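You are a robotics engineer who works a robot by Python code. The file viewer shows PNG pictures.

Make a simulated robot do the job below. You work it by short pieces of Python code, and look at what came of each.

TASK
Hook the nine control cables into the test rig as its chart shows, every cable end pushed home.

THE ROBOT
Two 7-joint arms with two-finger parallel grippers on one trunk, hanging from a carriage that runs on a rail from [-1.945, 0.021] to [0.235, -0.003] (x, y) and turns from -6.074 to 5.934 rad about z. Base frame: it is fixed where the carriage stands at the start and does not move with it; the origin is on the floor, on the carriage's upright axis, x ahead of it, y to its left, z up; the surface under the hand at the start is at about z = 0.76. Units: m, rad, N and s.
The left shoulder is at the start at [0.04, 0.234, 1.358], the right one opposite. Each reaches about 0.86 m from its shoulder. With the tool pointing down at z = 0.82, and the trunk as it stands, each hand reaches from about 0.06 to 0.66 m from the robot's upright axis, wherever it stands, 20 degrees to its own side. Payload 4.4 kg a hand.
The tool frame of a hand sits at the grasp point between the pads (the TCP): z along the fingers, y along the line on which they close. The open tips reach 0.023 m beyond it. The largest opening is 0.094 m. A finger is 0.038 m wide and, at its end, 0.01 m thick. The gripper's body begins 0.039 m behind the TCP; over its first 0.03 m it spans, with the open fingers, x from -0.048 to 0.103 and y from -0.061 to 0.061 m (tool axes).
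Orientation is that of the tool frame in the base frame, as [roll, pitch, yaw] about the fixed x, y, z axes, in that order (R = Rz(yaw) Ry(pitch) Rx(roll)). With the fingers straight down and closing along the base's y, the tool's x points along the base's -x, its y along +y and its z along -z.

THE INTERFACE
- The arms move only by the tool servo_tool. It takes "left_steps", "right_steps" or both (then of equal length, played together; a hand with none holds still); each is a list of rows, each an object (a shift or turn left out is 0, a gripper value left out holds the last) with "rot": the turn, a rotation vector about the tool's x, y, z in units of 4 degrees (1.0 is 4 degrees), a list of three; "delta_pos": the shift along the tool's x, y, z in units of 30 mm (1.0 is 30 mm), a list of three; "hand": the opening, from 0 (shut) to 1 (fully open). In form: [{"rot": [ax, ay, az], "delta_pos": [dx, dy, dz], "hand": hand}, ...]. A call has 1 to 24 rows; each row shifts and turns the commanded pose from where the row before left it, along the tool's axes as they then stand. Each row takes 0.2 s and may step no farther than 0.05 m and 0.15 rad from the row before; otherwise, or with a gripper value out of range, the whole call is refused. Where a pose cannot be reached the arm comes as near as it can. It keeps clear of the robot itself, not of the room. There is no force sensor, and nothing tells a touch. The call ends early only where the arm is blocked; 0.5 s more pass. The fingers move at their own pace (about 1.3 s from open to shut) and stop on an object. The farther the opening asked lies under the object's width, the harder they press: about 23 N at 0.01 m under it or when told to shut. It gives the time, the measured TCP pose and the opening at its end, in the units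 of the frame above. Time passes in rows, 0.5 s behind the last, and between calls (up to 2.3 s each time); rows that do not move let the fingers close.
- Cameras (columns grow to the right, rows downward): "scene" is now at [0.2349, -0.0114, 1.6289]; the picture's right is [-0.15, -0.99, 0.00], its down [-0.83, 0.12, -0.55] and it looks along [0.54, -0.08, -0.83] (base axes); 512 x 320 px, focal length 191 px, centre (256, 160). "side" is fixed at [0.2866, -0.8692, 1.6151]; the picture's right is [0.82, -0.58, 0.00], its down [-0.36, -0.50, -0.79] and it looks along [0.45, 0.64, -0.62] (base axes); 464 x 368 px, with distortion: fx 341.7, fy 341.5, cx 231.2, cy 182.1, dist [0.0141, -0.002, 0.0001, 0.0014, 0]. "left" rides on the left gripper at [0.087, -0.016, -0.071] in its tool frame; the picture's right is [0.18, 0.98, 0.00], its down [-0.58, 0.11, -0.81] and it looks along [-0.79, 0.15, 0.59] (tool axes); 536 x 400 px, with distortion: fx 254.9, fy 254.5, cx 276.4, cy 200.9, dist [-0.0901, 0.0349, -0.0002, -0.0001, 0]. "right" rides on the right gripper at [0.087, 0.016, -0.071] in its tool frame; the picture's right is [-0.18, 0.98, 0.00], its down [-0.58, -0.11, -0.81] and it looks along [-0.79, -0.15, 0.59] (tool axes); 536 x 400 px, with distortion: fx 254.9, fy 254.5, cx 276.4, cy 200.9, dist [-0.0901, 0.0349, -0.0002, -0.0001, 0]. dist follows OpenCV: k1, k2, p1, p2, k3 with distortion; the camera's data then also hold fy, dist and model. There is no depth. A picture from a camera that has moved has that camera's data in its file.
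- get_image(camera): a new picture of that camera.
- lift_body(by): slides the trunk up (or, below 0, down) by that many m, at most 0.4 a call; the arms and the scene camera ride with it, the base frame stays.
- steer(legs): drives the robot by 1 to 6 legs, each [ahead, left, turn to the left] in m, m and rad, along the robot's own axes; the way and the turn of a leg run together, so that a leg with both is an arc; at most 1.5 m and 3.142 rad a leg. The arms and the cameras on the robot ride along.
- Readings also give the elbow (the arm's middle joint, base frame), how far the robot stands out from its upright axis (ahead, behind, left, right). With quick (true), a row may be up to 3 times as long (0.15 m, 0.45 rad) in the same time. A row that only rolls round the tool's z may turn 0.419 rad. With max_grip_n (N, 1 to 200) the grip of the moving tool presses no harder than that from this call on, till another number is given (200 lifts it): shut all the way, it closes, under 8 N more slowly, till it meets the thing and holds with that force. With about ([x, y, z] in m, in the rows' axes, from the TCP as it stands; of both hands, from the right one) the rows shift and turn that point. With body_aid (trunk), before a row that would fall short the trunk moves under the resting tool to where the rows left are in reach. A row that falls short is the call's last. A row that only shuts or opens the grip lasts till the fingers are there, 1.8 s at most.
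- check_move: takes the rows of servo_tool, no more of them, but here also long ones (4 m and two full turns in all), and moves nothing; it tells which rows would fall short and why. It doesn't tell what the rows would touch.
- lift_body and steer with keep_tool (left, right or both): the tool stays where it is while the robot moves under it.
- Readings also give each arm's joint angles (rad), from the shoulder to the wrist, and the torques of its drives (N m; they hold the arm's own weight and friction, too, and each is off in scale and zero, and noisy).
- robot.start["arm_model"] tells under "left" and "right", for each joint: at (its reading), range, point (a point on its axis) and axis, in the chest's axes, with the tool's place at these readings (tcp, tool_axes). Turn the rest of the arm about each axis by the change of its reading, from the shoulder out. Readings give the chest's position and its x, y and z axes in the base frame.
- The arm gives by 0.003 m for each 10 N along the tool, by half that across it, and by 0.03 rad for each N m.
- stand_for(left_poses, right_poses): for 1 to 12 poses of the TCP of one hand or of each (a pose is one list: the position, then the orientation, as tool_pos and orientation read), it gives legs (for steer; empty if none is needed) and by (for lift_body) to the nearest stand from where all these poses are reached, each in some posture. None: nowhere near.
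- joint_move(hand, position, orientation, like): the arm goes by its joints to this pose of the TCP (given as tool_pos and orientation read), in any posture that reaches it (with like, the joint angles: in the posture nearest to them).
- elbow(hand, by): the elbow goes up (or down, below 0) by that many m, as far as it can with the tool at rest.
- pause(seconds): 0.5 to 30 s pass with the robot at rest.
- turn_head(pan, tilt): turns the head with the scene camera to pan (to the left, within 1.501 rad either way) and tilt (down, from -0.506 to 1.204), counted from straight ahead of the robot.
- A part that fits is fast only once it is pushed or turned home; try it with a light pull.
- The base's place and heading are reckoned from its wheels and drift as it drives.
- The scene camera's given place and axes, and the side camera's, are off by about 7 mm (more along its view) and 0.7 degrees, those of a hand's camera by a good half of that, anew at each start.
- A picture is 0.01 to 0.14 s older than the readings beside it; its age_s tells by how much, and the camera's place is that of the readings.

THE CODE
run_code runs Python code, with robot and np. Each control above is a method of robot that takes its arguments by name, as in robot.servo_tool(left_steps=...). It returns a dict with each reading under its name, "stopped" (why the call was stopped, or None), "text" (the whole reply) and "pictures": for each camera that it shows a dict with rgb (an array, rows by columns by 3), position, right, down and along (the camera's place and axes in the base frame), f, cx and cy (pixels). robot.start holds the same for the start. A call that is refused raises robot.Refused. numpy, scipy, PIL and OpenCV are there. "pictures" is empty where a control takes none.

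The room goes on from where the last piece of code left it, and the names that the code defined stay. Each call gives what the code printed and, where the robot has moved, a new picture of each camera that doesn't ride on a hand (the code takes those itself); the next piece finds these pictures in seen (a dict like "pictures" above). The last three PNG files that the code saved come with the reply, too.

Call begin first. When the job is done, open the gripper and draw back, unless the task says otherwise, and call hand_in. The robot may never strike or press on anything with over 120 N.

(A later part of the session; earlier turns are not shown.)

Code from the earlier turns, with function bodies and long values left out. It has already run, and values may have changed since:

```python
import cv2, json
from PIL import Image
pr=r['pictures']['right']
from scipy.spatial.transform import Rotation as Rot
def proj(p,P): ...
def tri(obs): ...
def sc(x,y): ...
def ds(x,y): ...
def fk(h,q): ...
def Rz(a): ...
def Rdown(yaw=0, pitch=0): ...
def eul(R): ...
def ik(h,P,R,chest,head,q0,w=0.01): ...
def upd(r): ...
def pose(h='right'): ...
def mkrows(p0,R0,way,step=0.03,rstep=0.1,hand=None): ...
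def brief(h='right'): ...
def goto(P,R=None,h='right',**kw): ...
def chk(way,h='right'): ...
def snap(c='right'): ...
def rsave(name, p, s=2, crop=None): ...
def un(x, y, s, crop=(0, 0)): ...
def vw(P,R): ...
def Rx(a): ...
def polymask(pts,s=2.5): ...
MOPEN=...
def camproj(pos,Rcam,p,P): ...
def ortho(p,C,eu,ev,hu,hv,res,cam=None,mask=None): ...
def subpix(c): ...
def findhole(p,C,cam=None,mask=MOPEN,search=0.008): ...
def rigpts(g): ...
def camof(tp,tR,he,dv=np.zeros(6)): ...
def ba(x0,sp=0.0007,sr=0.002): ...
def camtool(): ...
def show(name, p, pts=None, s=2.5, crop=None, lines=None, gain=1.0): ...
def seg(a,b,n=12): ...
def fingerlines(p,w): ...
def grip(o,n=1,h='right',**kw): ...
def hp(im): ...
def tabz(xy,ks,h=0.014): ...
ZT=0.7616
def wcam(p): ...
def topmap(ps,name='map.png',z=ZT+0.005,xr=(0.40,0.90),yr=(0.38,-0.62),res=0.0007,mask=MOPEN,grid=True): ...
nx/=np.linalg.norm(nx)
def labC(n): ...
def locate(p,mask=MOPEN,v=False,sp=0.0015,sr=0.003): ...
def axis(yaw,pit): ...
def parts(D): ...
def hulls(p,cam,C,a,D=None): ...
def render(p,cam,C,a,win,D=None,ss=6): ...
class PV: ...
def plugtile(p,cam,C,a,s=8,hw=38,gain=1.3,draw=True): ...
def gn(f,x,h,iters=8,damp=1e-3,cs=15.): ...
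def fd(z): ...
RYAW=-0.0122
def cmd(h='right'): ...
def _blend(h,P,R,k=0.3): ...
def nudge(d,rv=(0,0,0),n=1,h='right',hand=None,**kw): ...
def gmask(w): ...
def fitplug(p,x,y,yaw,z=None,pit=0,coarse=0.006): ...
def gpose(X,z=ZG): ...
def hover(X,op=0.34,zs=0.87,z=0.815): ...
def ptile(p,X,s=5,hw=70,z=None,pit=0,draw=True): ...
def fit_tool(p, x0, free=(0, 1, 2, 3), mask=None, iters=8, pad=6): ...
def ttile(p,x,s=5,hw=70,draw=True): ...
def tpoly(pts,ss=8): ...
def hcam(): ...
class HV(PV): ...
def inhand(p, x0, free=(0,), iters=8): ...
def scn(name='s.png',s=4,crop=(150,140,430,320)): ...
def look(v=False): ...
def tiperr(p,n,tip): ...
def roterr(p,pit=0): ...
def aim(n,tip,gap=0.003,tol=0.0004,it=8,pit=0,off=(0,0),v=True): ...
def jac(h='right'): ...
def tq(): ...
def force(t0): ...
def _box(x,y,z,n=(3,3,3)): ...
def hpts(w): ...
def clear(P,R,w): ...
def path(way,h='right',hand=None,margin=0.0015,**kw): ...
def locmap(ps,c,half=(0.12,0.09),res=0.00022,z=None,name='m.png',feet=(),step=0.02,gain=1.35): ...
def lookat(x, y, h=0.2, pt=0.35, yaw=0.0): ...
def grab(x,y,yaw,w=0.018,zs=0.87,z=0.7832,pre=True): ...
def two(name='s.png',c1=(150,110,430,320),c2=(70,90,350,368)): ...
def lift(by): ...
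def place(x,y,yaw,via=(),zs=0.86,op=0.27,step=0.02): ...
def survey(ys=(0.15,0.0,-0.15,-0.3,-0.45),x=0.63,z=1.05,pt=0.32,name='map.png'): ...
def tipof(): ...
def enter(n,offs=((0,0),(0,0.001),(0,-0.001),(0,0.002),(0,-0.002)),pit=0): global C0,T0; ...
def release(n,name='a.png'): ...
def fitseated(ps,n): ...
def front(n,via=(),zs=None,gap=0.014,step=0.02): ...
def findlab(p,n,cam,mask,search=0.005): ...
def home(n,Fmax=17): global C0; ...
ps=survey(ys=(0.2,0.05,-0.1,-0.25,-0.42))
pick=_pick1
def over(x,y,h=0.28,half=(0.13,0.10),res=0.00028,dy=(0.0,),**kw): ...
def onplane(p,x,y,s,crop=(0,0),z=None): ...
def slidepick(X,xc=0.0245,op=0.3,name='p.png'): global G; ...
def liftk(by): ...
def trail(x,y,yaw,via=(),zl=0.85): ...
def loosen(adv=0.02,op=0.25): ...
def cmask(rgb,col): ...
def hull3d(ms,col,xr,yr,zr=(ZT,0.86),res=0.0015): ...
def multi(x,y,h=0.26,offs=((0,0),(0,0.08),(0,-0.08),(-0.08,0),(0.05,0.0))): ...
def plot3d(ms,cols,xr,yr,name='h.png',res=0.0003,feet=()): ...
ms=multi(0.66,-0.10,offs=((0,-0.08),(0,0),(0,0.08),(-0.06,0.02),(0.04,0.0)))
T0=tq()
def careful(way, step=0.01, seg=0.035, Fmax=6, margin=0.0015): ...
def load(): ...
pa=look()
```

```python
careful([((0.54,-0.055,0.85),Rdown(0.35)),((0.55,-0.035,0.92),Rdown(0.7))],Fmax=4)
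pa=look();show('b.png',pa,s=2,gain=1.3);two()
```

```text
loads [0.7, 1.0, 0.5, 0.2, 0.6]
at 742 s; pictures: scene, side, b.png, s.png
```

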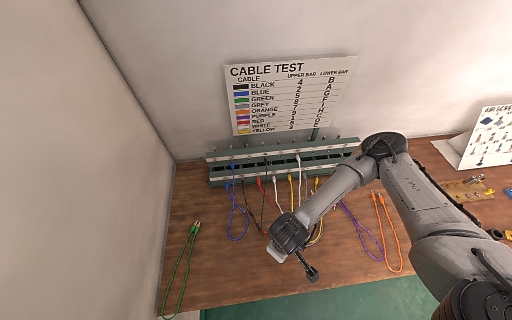

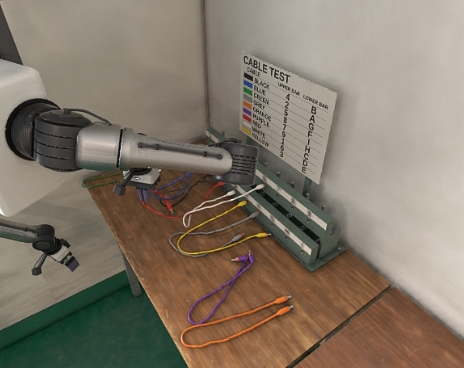

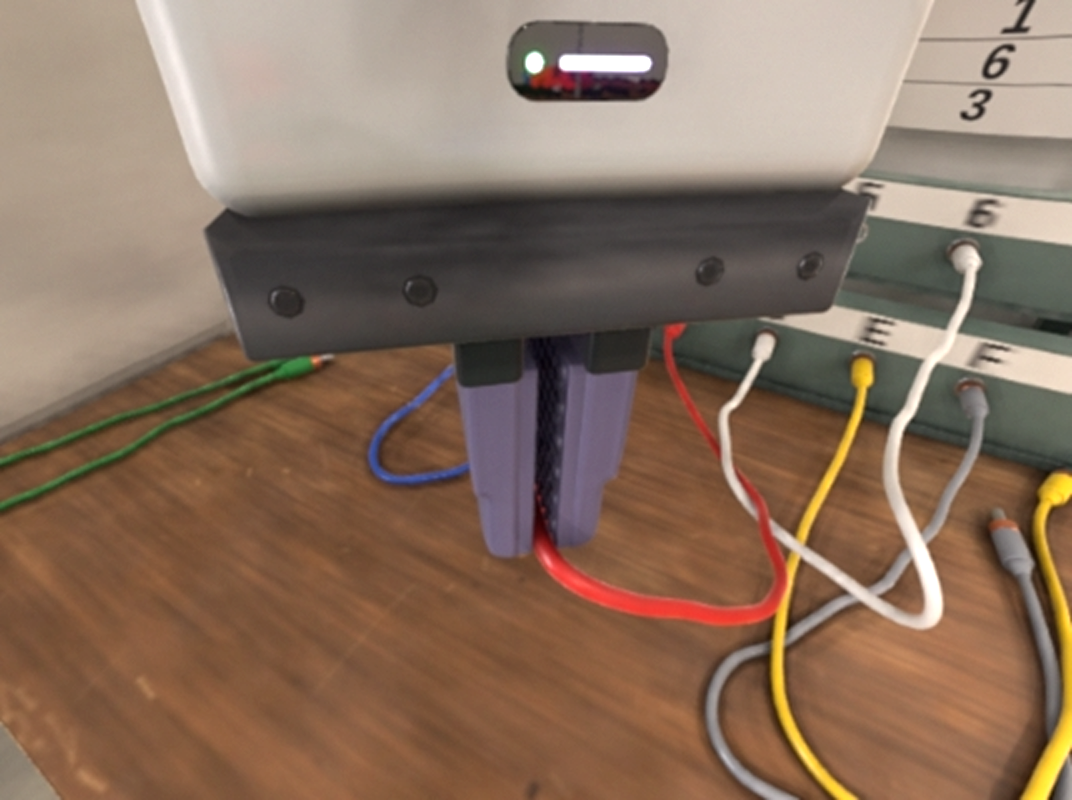

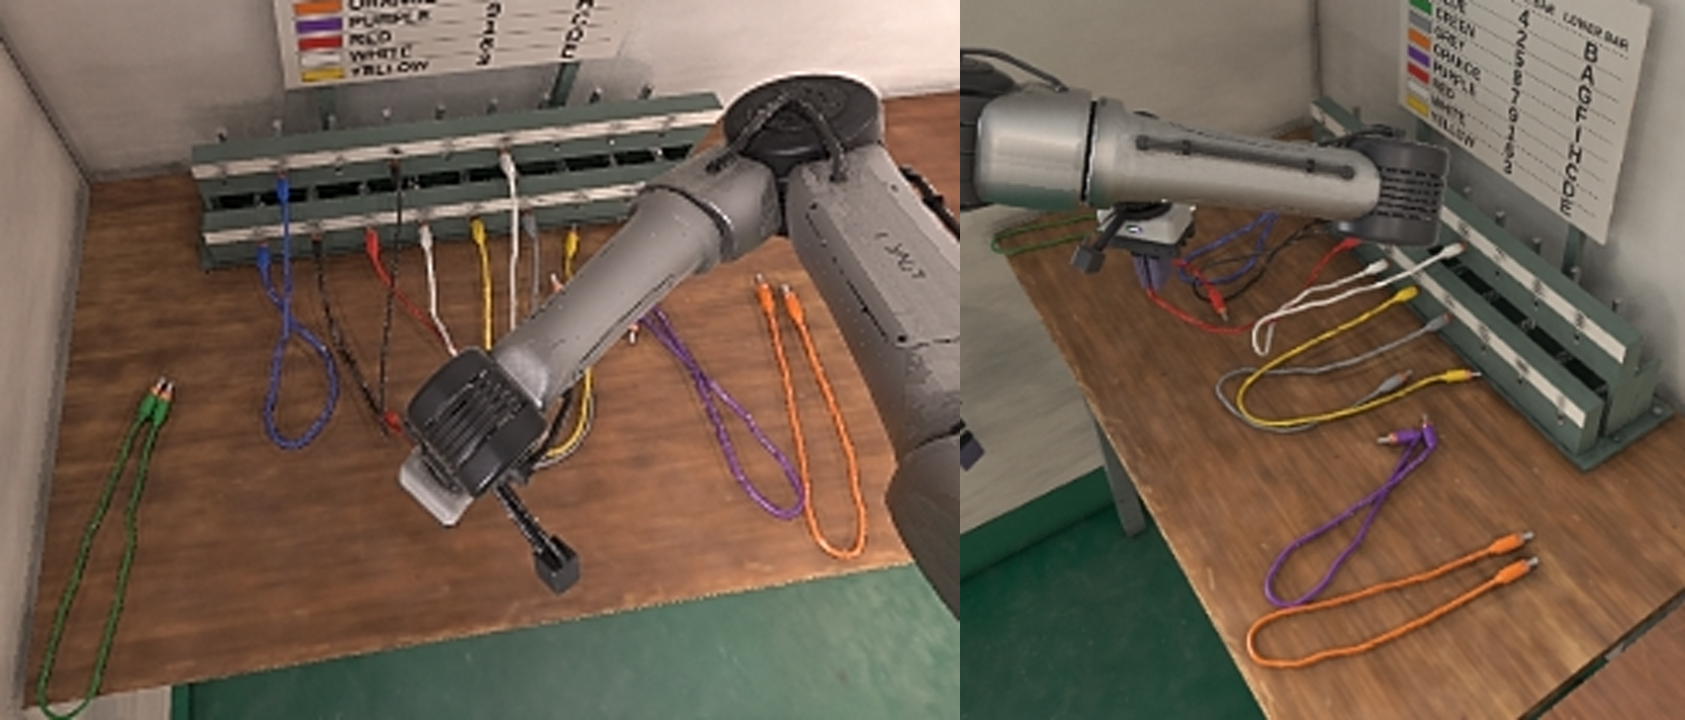

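```python
careful([((0.52,-0.05,0.92),Rdown(0.8))],Fmax=4);upd(robot.pause(seconds=0.7))
two(c1=(225,175,325,275),c2=(125,160,235,260))
```

```text
loads [1.2]
at 744 s; pictures: scene, side, s.png
```

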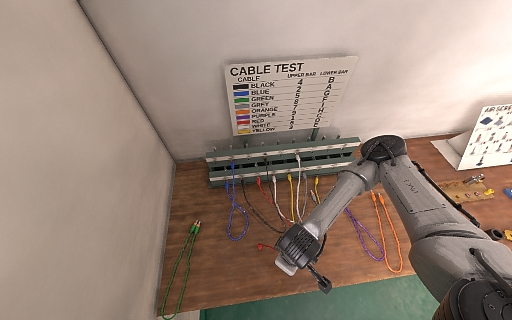

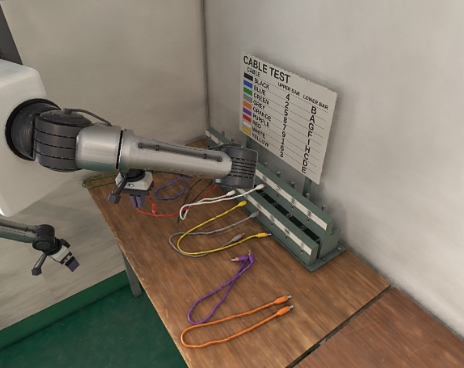

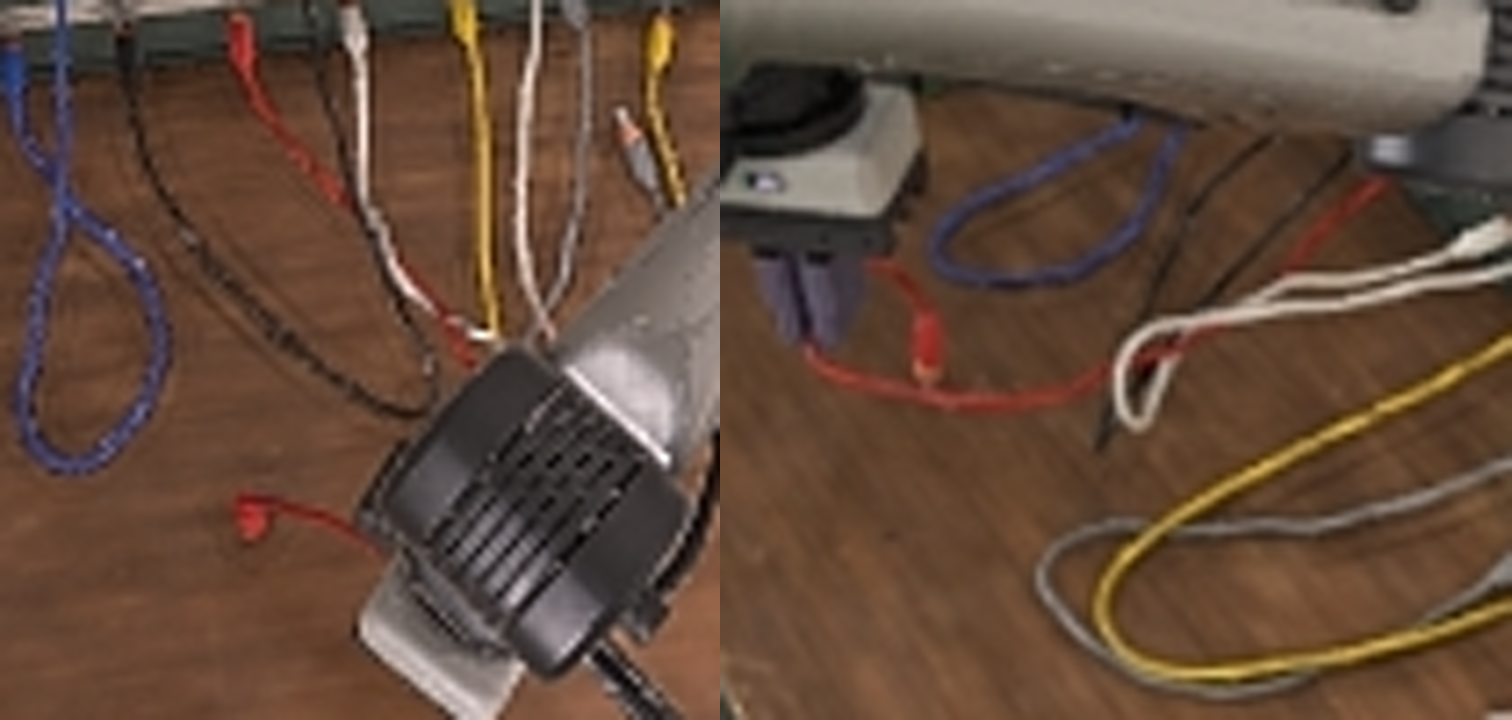

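```python
careful([((0.535,-0.01,0.92),Rdown(1.35)),((0.535,-0.02,0.88),None),((0.53,-0.06,0.80),None),((0.53,-0.065,0.785),None)],Fmax=4,margin=-0.002)
print(brief());grip(0.3,2);goto((0.53,-0.065,0.88),None,step=0.02)
goto((0.60,-0.03,0.95),Rdown(0,0.3))
m1=over(0.60,0.04,h=0.30,half=(0.2,0.13),res=0.00035,dy=(0,0.07))
```

```text
loads [0.3, 1.1, 0.9, 0.0, 0.4, 0.3, 0.3, 0.5]
t=754.1 right p=[ 0.5298 -0.0643  0.7851] e=[ 3.141  0.001 -1.792] w=0.0041 q=[ 1.03  0.75 -2.09  2.19 -2.48  1.18 -2.34] el=[ 0.675 -0.318  1.093] out=[0.358, 0.175, 0.415, 0.548] cz=1.2577 stop=None
at 762 s; pictures: scene, side, m.png
```

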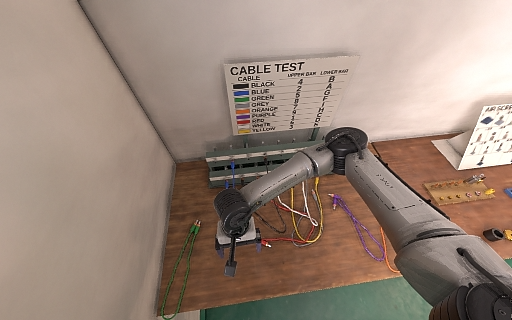

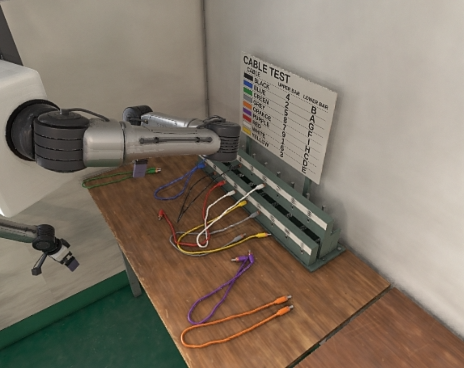

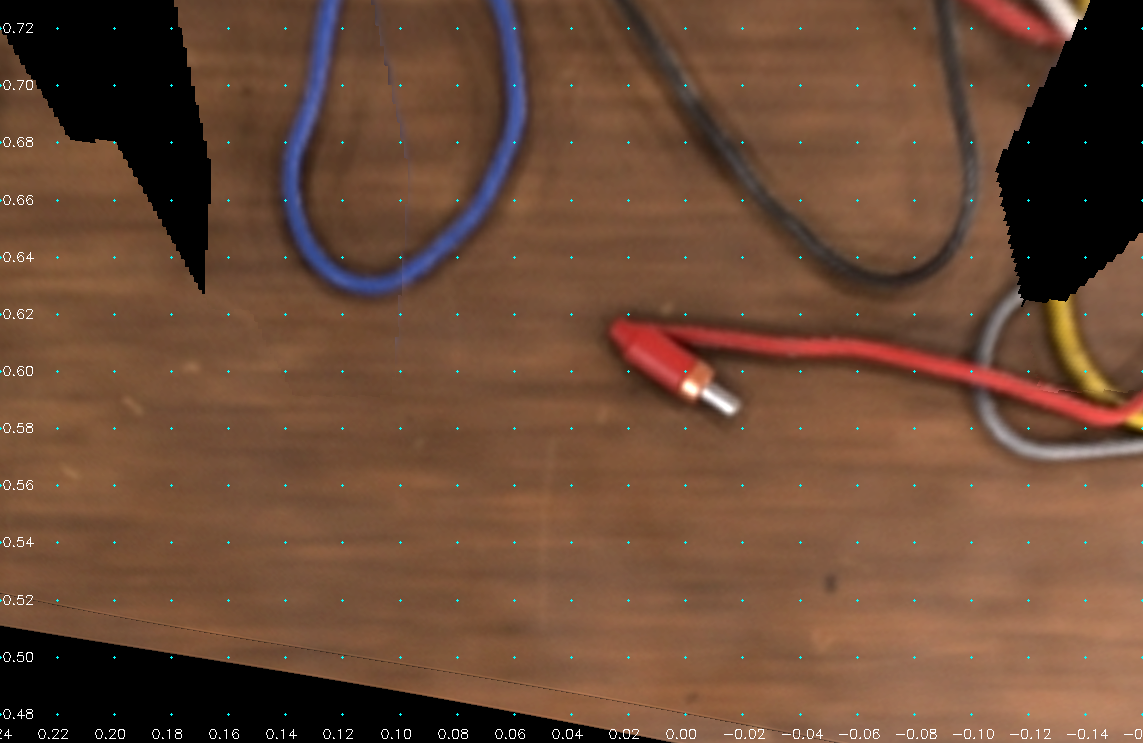

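```python
def trail(x,y,yaw,via=(),h=0.05):
    a=axis(yaw,0);E=np.array([x,y,0.7835]);P,_=cmd()
    path([((P[0],P[1],0.80),None)]+list(via)+[(E+a*(h*1.1+0.004)+[0,0,h+0.017],Rdown(yaw))],step=0.012,margin=-0.002);upd(robot.pause(seconds=0.7))
    path([(E+a*h*1.1+[0,0,h],None),(E+a*0.006+[0,0,0.0065],None),(E,None)],step=0.006,margin=-0.002)
print(chk([((0.608,-0.045,0.9),Rdown(1.5)),((0.608,-0.045,0.785),None),((0.6,0.04,0.88),None)])['text'])
p=grab(0.608,-0.046,1.5,w=0.02,zs=0.90);print(brief())
trail(0.595,-0.05,1.45,via=[((0.605,-0.02,0.88),None)],h=0.075)
two(c1=(205,175,325,295),c2=(115,160,235,270))
```

```text
every row is in reach
grip 0.004 [ 0.6063 -0.0464  0.7839]
t=771.1 right p=[ 0.6063 -0.0464  0.7839] e=[-3.14   0.    -1.644] w=0.004 q=[ 1.11  0.75 -2.04  2.02 -2.29  1.09 -2.69] el=[ 0.684 -0.314  1.114] out=[0.39, 0.175, 0.415, 0.546] cz=1.2572 stop=None
at 781 s; pictures: scene, side, s.png
```

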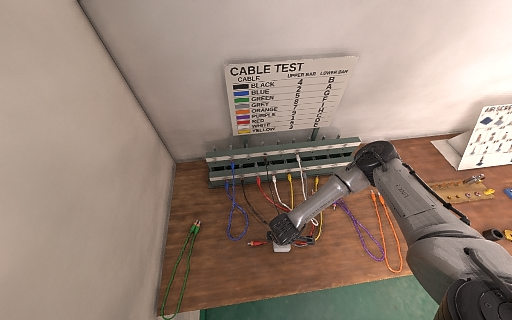

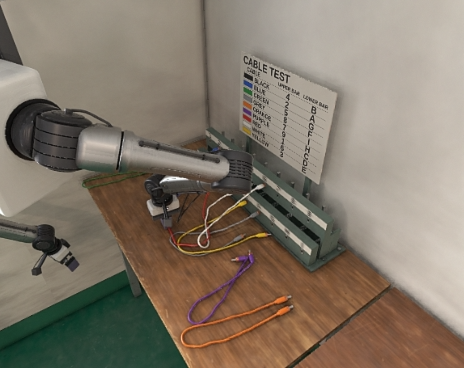

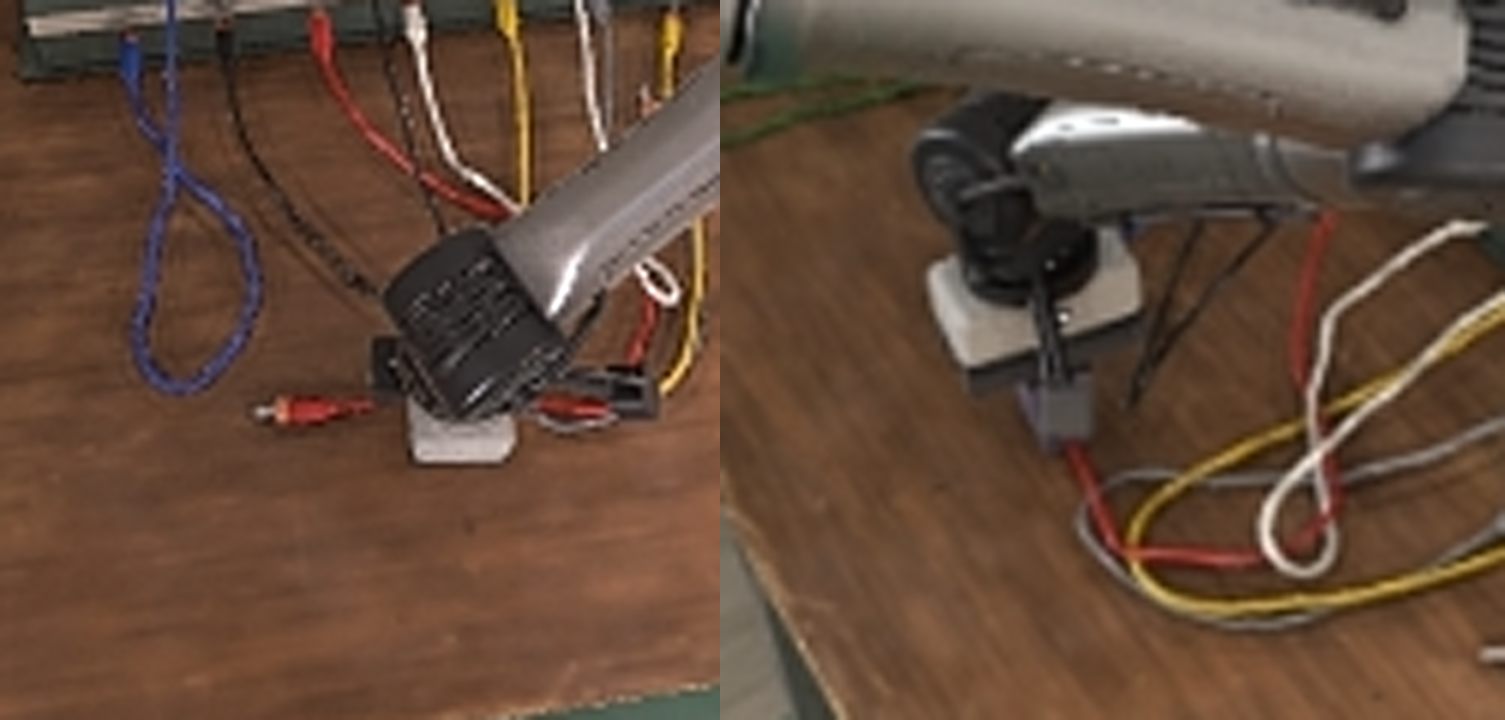

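```python
pa=loosen(0.045,op=0.3)
```

```text
at 784 s; pictures: scene, side, b.png
```

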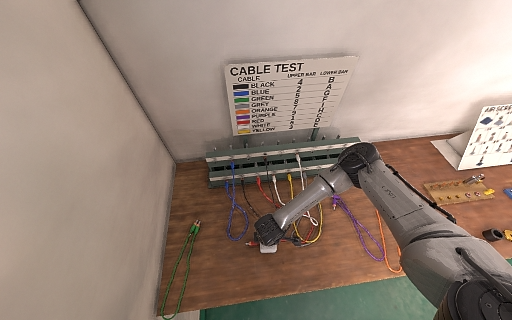

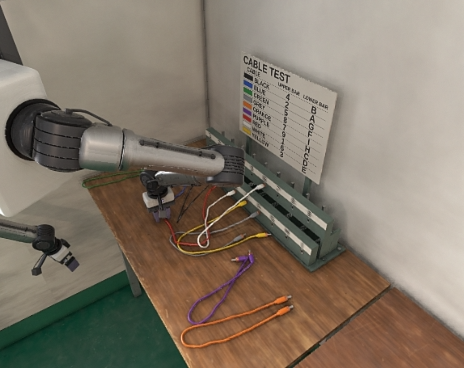

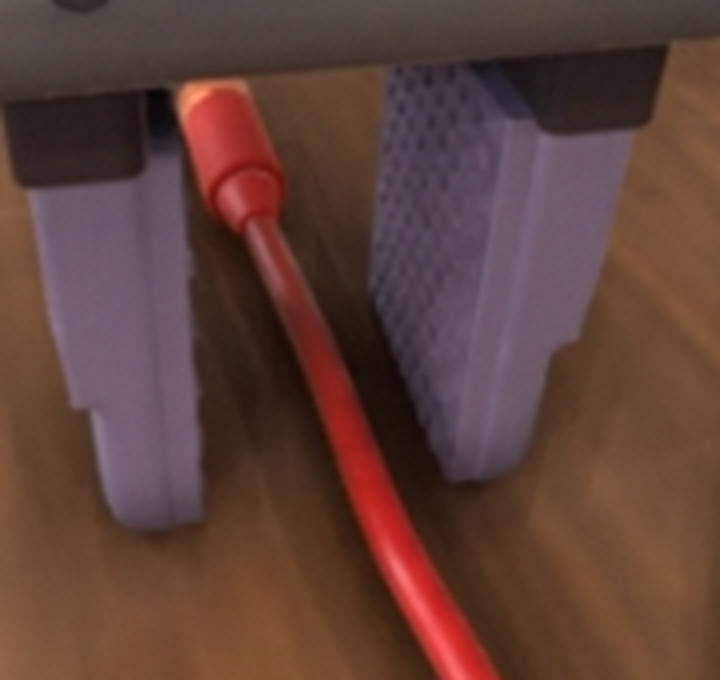

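```python
rl=onplane(pa,258,226,4,(190,150));X,s=fitplug(pa,*(rl+axis(1.55,0)*0.037)[:2],1.55,coarse=0.003);print(rl,X,s)
G=slidepick(X,op=0.34);print(brief())
```

```text
[0.6031 0.0241 0.7681] [0.6008 0.0611 1.5528] 7.85388627405016
slide [0.6073 0.0624 1.4814] 5.1
slide [0.6063 0.0611 1.4793] 4.4
open fit [ 23.19   2.54 -15.08   0.8    0.  ] 4.4 zr -14.6 w 0.0122 held x 23.32 3.4
t=787.6 right p=[0.6065 0.0376 0.7832] e=[-3.141  0.003 -1.662] w=0.0122 q=[ 1.11  0.54 -1.97  1.88 -2.2   1.14 -2.65] el=[ 0.7   -0.238  1.098] out=[0.427, 0.175, 0.415, 0.478] cz=1.2572 stop=None
at 788 s; pictures: scene, side, p.png
```

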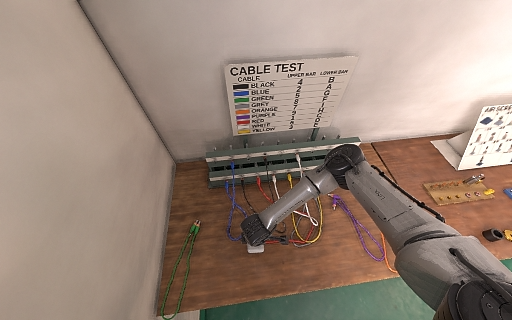

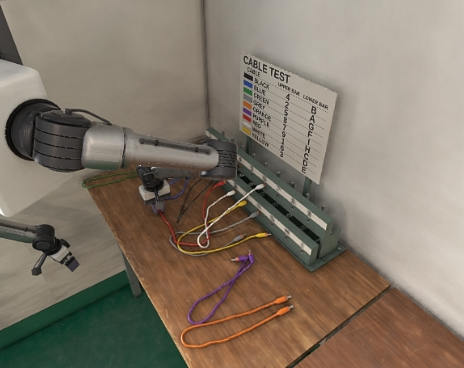

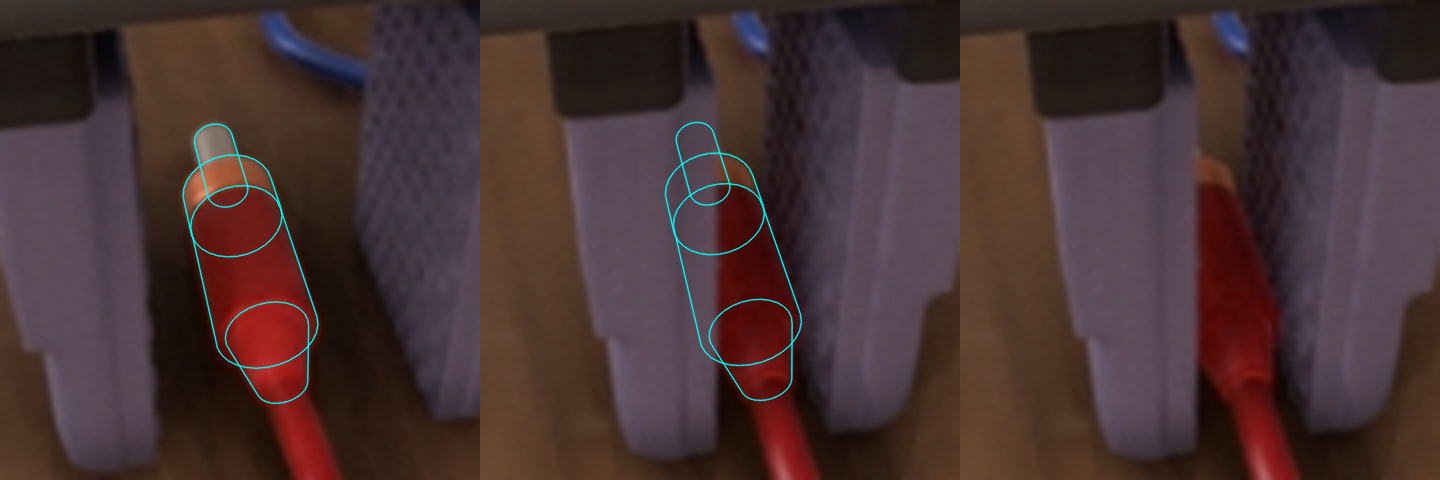

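```python
import datetime, inspect
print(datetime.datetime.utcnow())
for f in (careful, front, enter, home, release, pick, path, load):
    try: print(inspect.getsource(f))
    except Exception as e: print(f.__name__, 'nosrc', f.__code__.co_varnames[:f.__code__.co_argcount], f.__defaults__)
print(G); print(cmd())
two('t.png',None,None) if False else None
ps=robot.get_image(camera='scene')['pictures']['scene']; show('s.png',ps,2)
pd=robot.get_image(camera='side')['pictures']['side']; show('d.png',pd,2)
pr=robot.get_image(camera='right')['pictures']['right']; show('r.png',pr,2)
```

```text
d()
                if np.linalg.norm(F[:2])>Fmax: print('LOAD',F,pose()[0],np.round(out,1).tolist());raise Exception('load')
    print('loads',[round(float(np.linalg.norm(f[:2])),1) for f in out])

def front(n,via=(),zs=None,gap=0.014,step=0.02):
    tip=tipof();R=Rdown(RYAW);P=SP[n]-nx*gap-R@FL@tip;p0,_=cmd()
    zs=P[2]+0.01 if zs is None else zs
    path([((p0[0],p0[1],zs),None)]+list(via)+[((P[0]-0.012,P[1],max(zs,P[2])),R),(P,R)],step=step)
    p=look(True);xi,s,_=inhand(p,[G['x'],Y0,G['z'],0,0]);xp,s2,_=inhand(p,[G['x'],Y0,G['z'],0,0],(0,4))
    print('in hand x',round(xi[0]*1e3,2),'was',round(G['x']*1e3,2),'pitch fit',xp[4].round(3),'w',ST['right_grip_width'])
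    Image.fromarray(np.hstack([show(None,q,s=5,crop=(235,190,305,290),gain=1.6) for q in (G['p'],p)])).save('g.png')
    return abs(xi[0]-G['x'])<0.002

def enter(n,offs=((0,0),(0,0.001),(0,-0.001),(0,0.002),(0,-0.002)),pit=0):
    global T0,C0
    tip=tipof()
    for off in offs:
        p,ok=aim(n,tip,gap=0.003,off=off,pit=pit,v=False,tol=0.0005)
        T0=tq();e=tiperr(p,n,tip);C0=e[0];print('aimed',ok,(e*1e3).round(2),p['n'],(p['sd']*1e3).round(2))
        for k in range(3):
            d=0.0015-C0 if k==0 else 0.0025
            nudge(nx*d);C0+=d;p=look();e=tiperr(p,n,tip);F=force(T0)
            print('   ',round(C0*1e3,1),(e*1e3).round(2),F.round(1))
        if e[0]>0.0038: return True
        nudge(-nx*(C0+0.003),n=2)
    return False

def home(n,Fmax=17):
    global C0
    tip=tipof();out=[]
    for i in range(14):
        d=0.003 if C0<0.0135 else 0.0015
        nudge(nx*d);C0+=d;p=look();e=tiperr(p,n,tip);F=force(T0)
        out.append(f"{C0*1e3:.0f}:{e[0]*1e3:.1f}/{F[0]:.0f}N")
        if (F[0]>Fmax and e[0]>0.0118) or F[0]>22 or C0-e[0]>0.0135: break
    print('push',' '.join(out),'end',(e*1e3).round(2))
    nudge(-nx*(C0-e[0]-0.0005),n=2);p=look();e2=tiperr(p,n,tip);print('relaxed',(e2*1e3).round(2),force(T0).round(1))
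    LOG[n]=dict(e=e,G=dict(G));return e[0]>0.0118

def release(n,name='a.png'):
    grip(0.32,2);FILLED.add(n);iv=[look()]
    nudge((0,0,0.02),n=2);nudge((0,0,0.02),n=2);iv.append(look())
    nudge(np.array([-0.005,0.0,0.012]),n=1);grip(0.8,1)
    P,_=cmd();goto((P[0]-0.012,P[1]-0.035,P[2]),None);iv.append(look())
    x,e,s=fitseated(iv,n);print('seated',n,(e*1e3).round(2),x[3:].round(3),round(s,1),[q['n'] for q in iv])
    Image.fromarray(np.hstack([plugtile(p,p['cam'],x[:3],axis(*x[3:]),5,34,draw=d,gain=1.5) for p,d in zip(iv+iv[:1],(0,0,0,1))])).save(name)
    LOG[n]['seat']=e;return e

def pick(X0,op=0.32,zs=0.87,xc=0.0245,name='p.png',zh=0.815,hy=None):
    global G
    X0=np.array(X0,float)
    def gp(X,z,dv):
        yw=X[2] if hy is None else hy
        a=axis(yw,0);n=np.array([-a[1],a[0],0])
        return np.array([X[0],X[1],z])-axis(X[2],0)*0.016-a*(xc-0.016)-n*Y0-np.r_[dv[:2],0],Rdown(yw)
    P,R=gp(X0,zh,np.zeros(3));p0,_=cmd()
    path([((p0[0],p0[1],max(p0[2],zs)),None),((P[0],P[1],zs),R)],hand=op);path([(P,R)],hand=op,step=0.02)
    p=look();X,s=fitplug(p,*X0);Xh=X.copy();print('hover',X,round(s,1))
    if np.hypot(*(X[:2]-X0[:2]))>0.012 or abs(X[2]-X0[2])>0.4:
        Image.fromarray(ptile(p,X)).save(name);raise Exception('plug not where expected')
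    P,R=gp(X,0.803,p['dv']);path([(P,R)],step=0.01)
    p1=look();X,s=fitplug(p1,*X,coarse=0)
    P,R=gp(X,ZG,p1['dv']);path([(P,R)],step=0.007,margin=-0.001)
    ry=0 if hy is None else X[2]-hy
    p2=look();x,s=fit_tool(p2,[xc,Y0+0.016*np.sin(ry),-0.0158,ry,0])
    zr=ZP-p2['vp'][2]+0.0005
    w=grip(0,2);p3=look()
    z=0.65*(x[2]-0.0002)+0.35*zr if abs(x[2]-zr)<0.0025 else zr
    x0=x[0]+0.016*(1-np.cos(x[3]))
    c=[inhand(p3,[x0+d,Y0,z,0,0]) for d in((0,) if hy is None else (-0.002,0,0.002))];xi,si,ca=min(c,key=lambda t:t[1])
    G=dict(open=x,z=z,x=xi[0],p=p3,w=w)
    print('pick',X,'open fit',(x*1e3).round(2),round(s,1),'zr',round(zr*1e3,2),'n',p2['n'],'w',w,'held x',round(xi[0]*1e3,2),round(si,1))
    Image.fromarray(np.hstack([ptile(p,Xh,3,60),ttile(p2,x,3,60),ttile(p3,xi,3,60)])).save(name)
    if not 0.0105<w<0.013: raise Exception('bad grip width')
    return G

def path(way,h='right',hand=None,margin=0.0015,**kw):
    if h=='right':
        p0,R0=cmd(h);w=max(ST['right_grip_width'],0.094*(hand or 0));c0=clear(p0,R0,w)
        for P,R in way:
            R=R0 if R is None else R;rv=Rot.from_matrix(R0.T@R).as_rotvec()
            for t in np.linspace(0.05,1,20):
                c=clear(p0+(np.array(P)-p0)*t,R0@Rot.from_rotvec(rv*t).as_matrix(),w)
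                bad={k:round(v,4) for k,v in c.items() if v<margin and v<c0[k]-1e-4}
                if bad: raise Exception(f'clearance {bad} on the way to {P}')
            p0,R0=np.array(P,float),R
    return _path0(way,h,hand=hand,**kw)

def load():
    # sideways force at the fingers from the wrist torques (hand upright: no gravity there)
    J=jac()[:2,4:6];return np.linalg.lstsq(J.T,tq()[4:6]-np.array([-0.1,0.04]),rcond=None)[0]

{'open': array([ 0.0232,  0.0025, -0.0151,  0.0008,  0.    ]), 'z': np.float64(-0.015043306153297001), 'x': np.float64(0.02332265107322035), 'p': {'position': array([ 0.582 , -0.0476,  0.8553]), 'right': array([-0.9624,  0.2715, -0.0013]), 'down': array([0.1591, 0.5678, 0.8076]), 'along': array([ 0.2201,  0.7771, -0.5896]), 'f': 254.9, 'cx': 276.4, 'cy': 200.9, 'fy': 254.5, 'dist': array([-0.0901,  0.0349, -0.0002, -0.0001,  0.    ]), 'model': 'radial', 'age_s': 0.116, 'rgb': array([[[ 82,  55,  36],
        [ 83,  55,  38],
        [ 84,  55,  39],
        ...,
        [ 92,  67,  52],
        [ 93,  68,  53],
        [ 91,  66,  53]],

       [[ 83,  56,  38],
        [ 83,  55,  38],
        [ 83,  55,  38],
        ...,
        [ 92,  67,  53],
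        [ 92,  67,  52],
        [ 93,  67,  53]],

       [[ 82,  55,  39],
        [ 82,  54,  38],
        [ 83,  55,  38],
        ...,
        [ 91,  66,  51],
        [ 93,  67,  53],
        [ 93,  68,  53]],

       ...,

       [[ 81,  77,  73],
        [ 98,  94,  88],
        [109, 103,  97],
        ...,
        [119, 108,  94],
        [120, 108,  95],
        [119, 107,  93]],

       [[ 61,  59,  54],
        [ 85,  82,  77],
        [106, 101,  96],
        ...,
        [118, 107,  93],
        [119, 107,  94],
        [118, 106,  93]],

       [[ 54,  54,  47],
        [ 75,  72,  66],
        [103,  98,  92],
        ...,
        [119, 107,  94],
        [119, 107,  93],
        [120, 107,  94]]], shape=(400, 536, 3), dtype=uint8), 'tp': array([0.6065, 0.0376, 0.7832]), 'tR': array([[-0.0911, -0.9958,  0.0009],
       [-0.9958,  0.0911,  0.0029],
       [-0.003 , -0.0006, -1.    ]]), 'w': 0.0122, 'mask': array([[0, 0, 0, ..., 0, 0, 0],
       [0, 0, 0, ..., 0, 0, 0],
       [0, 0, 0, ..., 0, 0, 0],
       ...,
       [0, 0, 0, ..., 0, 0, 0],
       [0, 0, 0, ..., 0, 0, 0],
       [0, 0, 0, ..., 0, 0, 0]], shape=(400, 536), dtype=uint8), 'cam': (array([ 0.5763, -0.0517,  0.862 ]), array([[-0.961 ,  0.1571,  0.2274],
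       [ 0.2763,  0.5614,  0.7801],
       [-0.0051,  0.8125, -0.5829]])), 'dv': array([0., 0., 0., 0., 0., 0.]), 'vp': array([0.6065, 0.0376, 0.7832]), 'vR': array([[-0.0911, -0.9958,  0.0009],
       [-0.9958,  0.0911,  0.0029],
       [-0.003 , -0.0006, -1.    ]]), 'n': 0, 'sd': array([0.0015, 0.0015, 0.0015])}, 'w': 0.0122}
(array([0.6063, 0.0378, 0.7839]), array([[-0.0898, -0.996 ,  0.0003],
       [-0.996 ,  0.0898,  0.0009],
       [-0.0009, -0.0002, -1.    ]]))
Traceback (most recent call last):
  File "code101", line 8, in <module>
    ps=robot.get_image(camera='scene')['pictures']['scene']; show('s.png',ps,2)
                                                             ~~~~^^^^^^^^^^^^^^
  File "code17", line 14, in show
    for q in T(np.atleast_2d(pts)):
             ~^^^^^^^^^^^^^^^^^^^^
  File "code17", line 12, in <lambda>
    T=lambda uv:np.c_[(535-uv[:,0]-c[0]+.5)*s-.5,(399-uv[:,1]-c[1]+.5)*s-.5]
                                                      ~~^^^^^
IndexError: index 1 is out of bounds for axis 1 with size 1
at 788 s; pictures: none, as the robot has not moved
```

```python
P,R=cmd()
careful([((P[0],P[1],0.83),None),((P[0]+0.01,P[1]-0.01,0.88),None)])
two('s.png',(130,90,400,320),(70,60,350,340))
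```

```text
loads [0.4, 0.8, 0.8, 0.9]
at 791 s; pictures: scene, side, s.png
```

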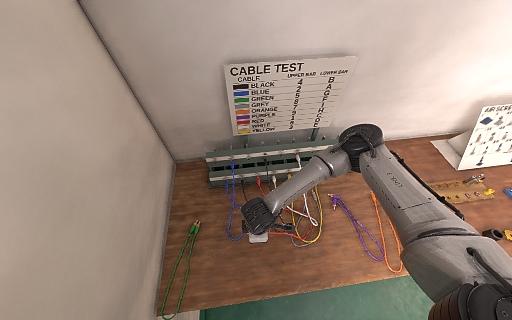

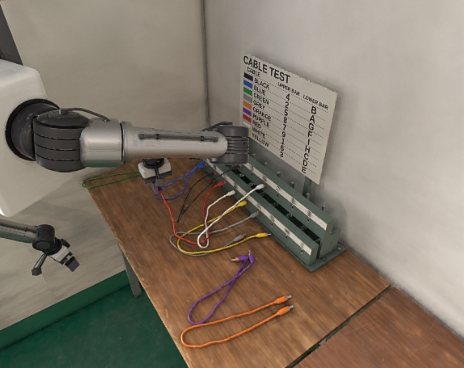

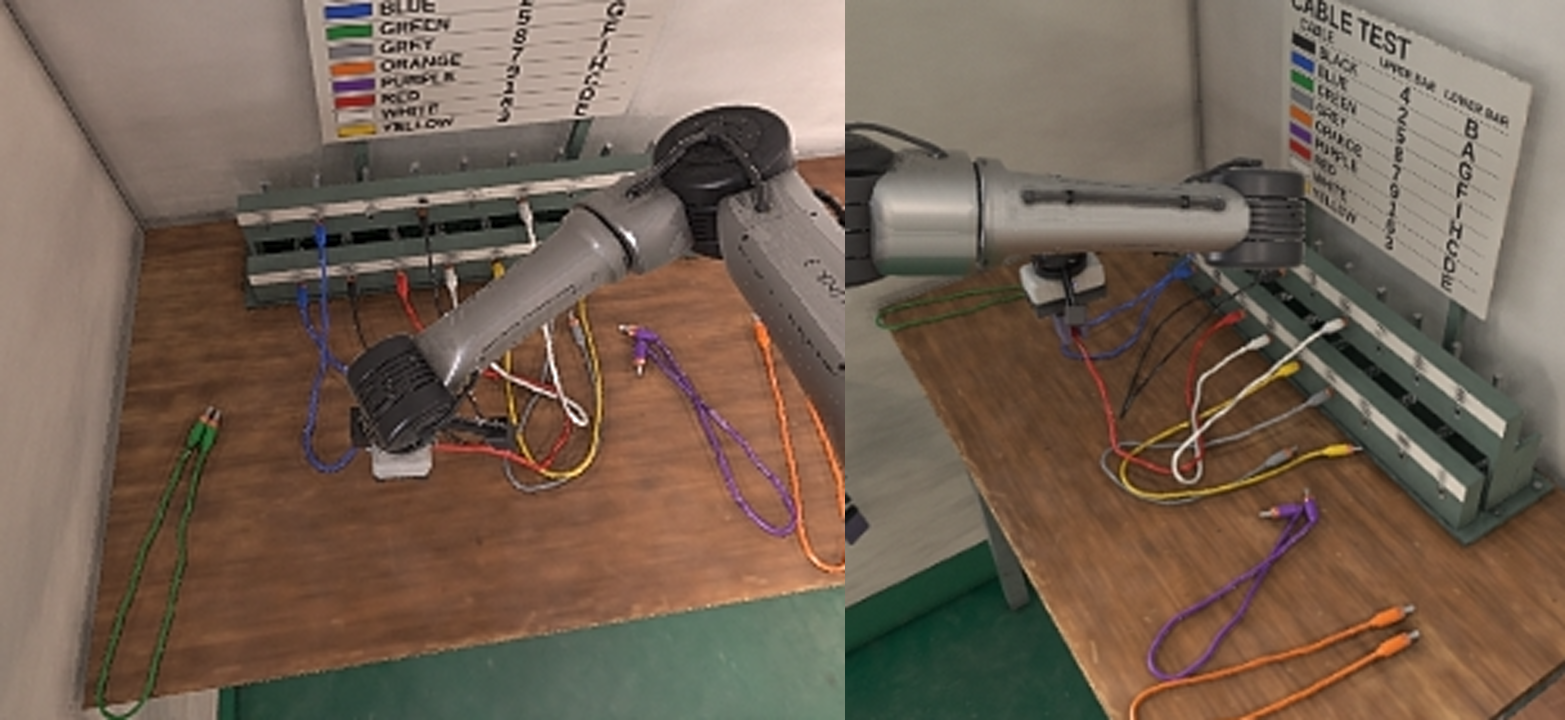

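```python
careful([((0.64,0.03,0.93),Rdown(1.1)),((0.72,0.07,0.945),Rdown(0.6))])
two('s.png',(130,90,400,320),(70,60,350,340))
```

```text
loads [0.6, 0.9, 0.4, 0.4, 0.9]
at 797 s; pictures: scene, side, s.png
```

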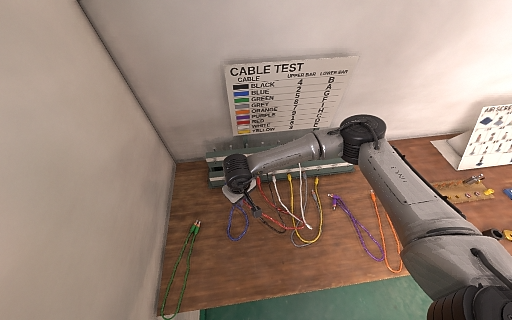

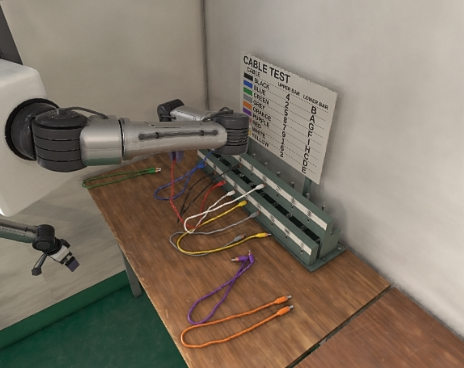

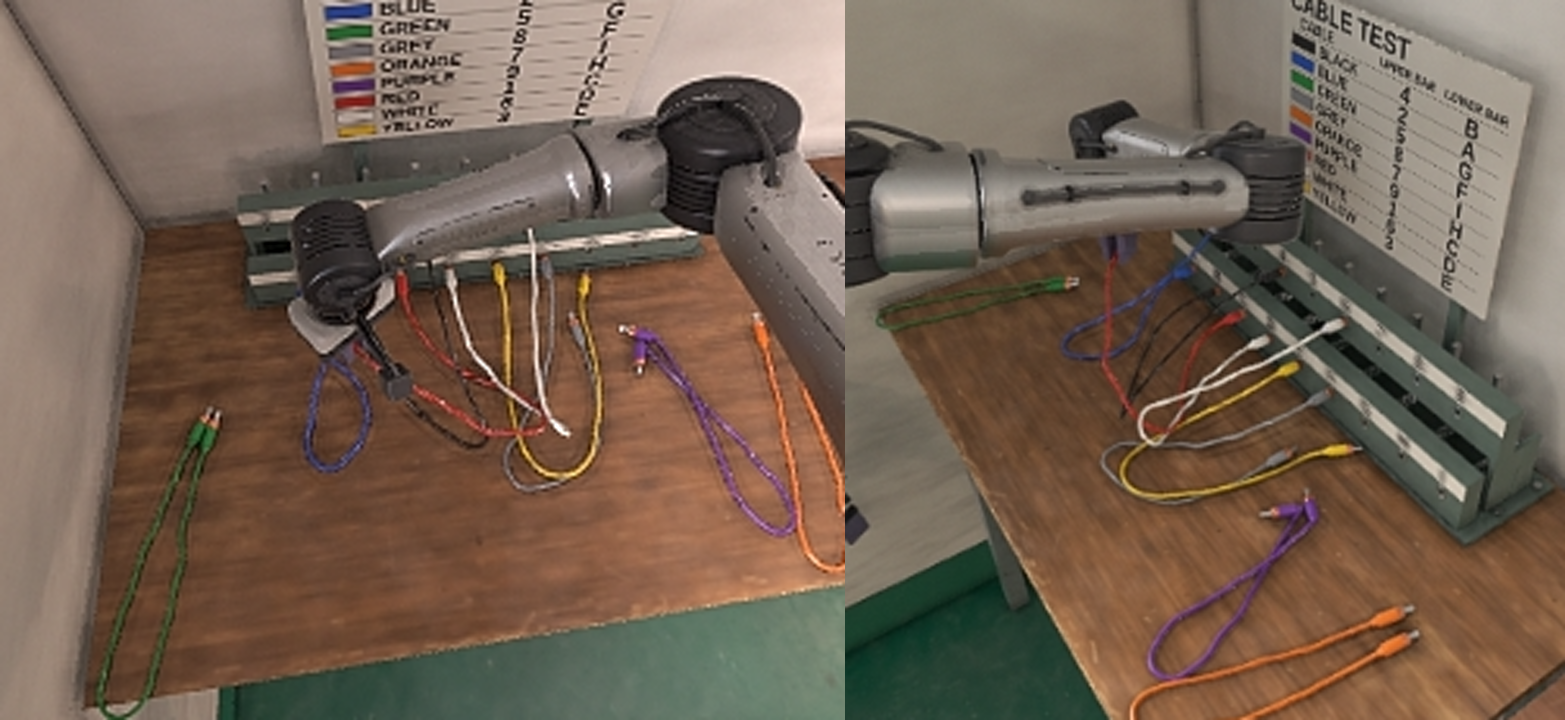

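```python
careful([((0.78,0.12,0.945),Rdown(0.25)),((0.83,0.158,0.925),Rdown(RYAW))])
two('s.png',(130,90,400,320),(70,60,350,340))
```

```text
loads [0.9, 0.5, 0.3, 0.4, 0.9]
at 803 s; pictures: scene, side, s.png
```

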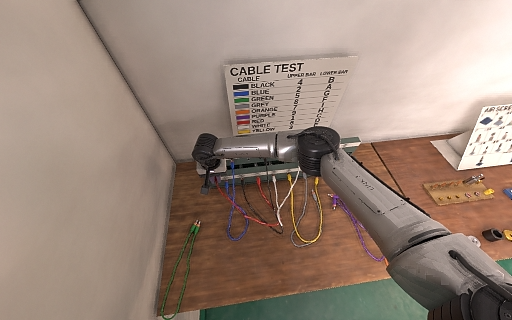

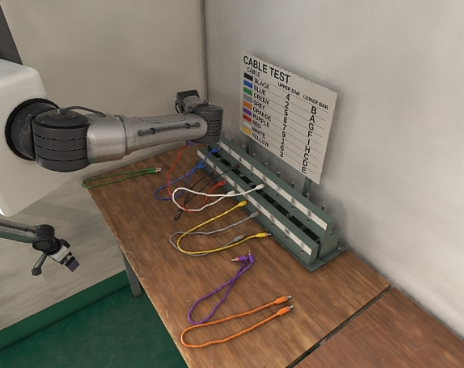

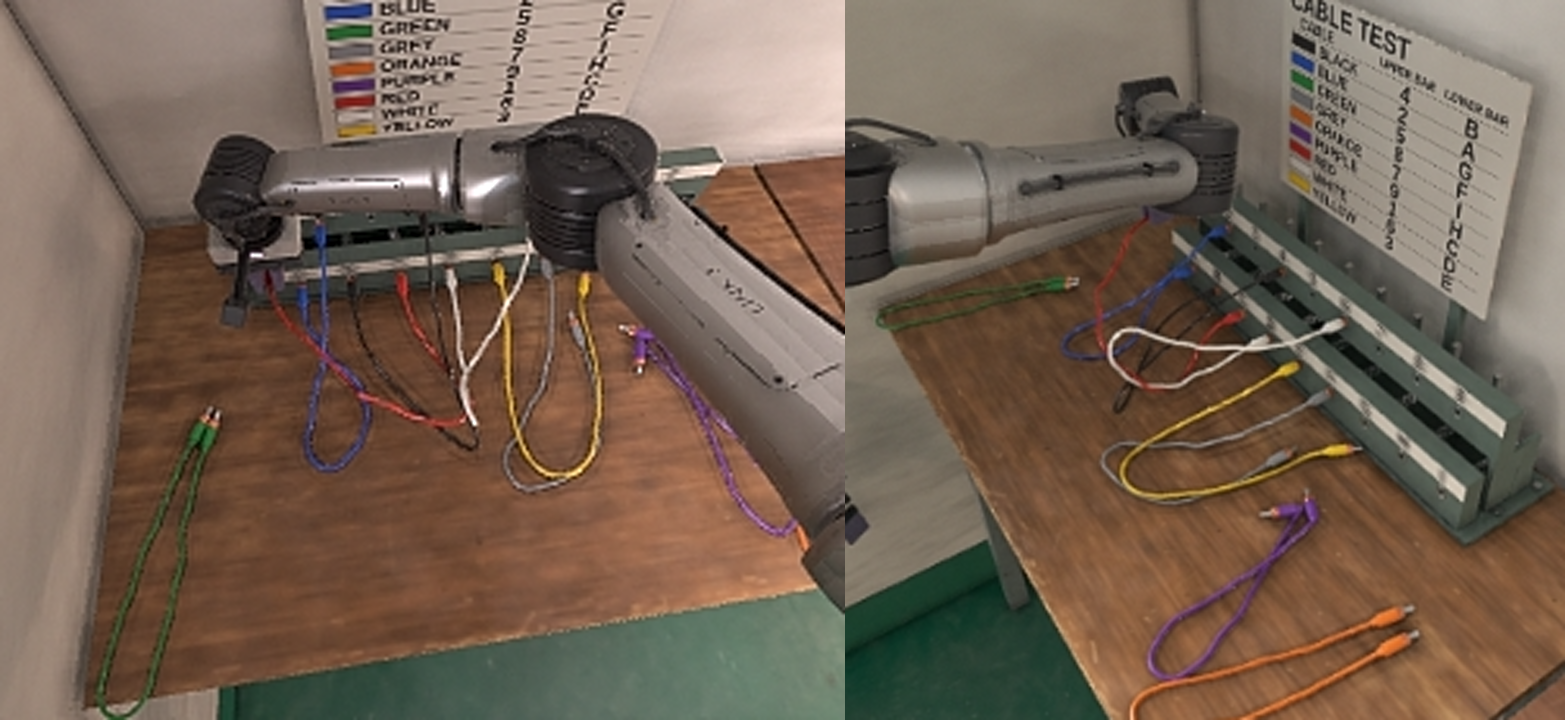

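```python
if front('1',zs=0.91) and enter('1',offs=((0,0),)) and home('1'): release('1')
```

```text
loc L3 3 L4 rms 0.06 dv [-1.  -1.5  0.1  0.8 -0.3  0.9] sd [0.64 0.41 0.48]
in hand x 23.35 was 23.32 pitch fit -0.035 w 0.0122
aimed True [-2.09 -0.08  0.36] 3 [0.58 0.4  0.47]
    1.5 [ 1.4  -0.24  1.37] [ 0.1  0.3 -0. ]
    4.0 [2.35 0.17 0.24] [ 1.8 -0.9  1.5]
    6.5 [3.72 0.36 0.62] [ 2.6 -0.5  1.4]
at 809 s; pictures: scene, side, g.png
```

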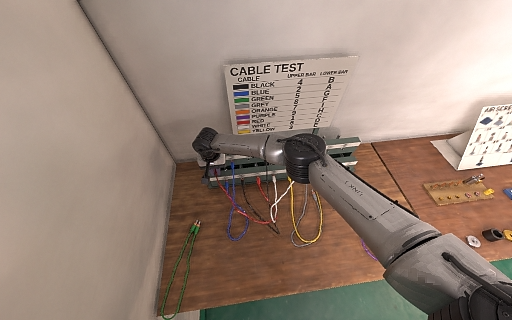

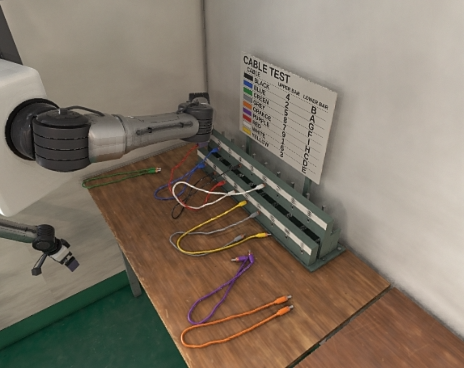

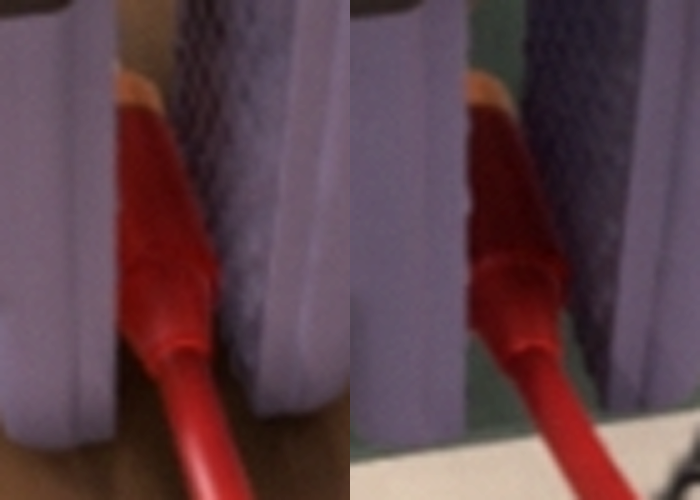

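```python
n='1';tip=tipof()
p,ok=aim(n,tip,gap=0.003,off=(0,0),pit=0,v=True,tol=0.0005)
T0=tq();e=tiperr(p,n,tip);C0=e[0];print('aimed',ok,(e*1e3).round(2),p['n'],(p['sd']*1e3).round(2))
for k in range(4):
    d=0.0015-C0 if k==0 else 0.0025
    nudge(nx*d);C0+=d;p=look();e=tiperr(p,n,tip);F=force(T0)
    print('   ',round(C0*1e3,1),(e*1e3).round(2),F.round(1),pose()[0])
    if F[0]>7: break
show('r.png',p,s=2,gain=1.3)
```

```text
aim [-0.46 -1.52  1.75] [ 3.3 -0.9  1.5] 3 [0.59 0.4  0.48]
  aim [ 0.12  1.48 -0.32] [3.4 1.  2.9] 3 [0.59 0.41 0.48]
  aim [ 0.53 -0.62  0.17] [ 3.  -0.   2.7] 3 [0.57 0.4  0.46]
  aim [1.38 0.71 0.29] [3.5 0.9 2.7] 3 [0.58 0.41 0.48]
  aim [0.74 0.44 0.23] [ 3.4 -0.8  2.8] 3 [0.58 0.41 0.47]
aimed True [-2.26  0.44  0.23] 3 [0.58 0.41 0.47]
    1.5 [-0.81 -0.19  0.06] [-0.3  0.4  0.3] [0.8793 0.1618 0.9012]
    4.0 [ 1.76  0.57 -0.19] [ 0.2  0.3 -0. ] [0.8829 0.1629 0.9016]
    6.5 [4.14 0.02 0.31] [ 2.4  0.9 -0.9] [0.8851 0.1625 0.9023]
    9.0 [5.08 0.02 0.1 ] [ 3.5  1.2 -0.7] [0.8842 0.1625 0.9025]
at 814 s; pictures: scene, side, r.png
```

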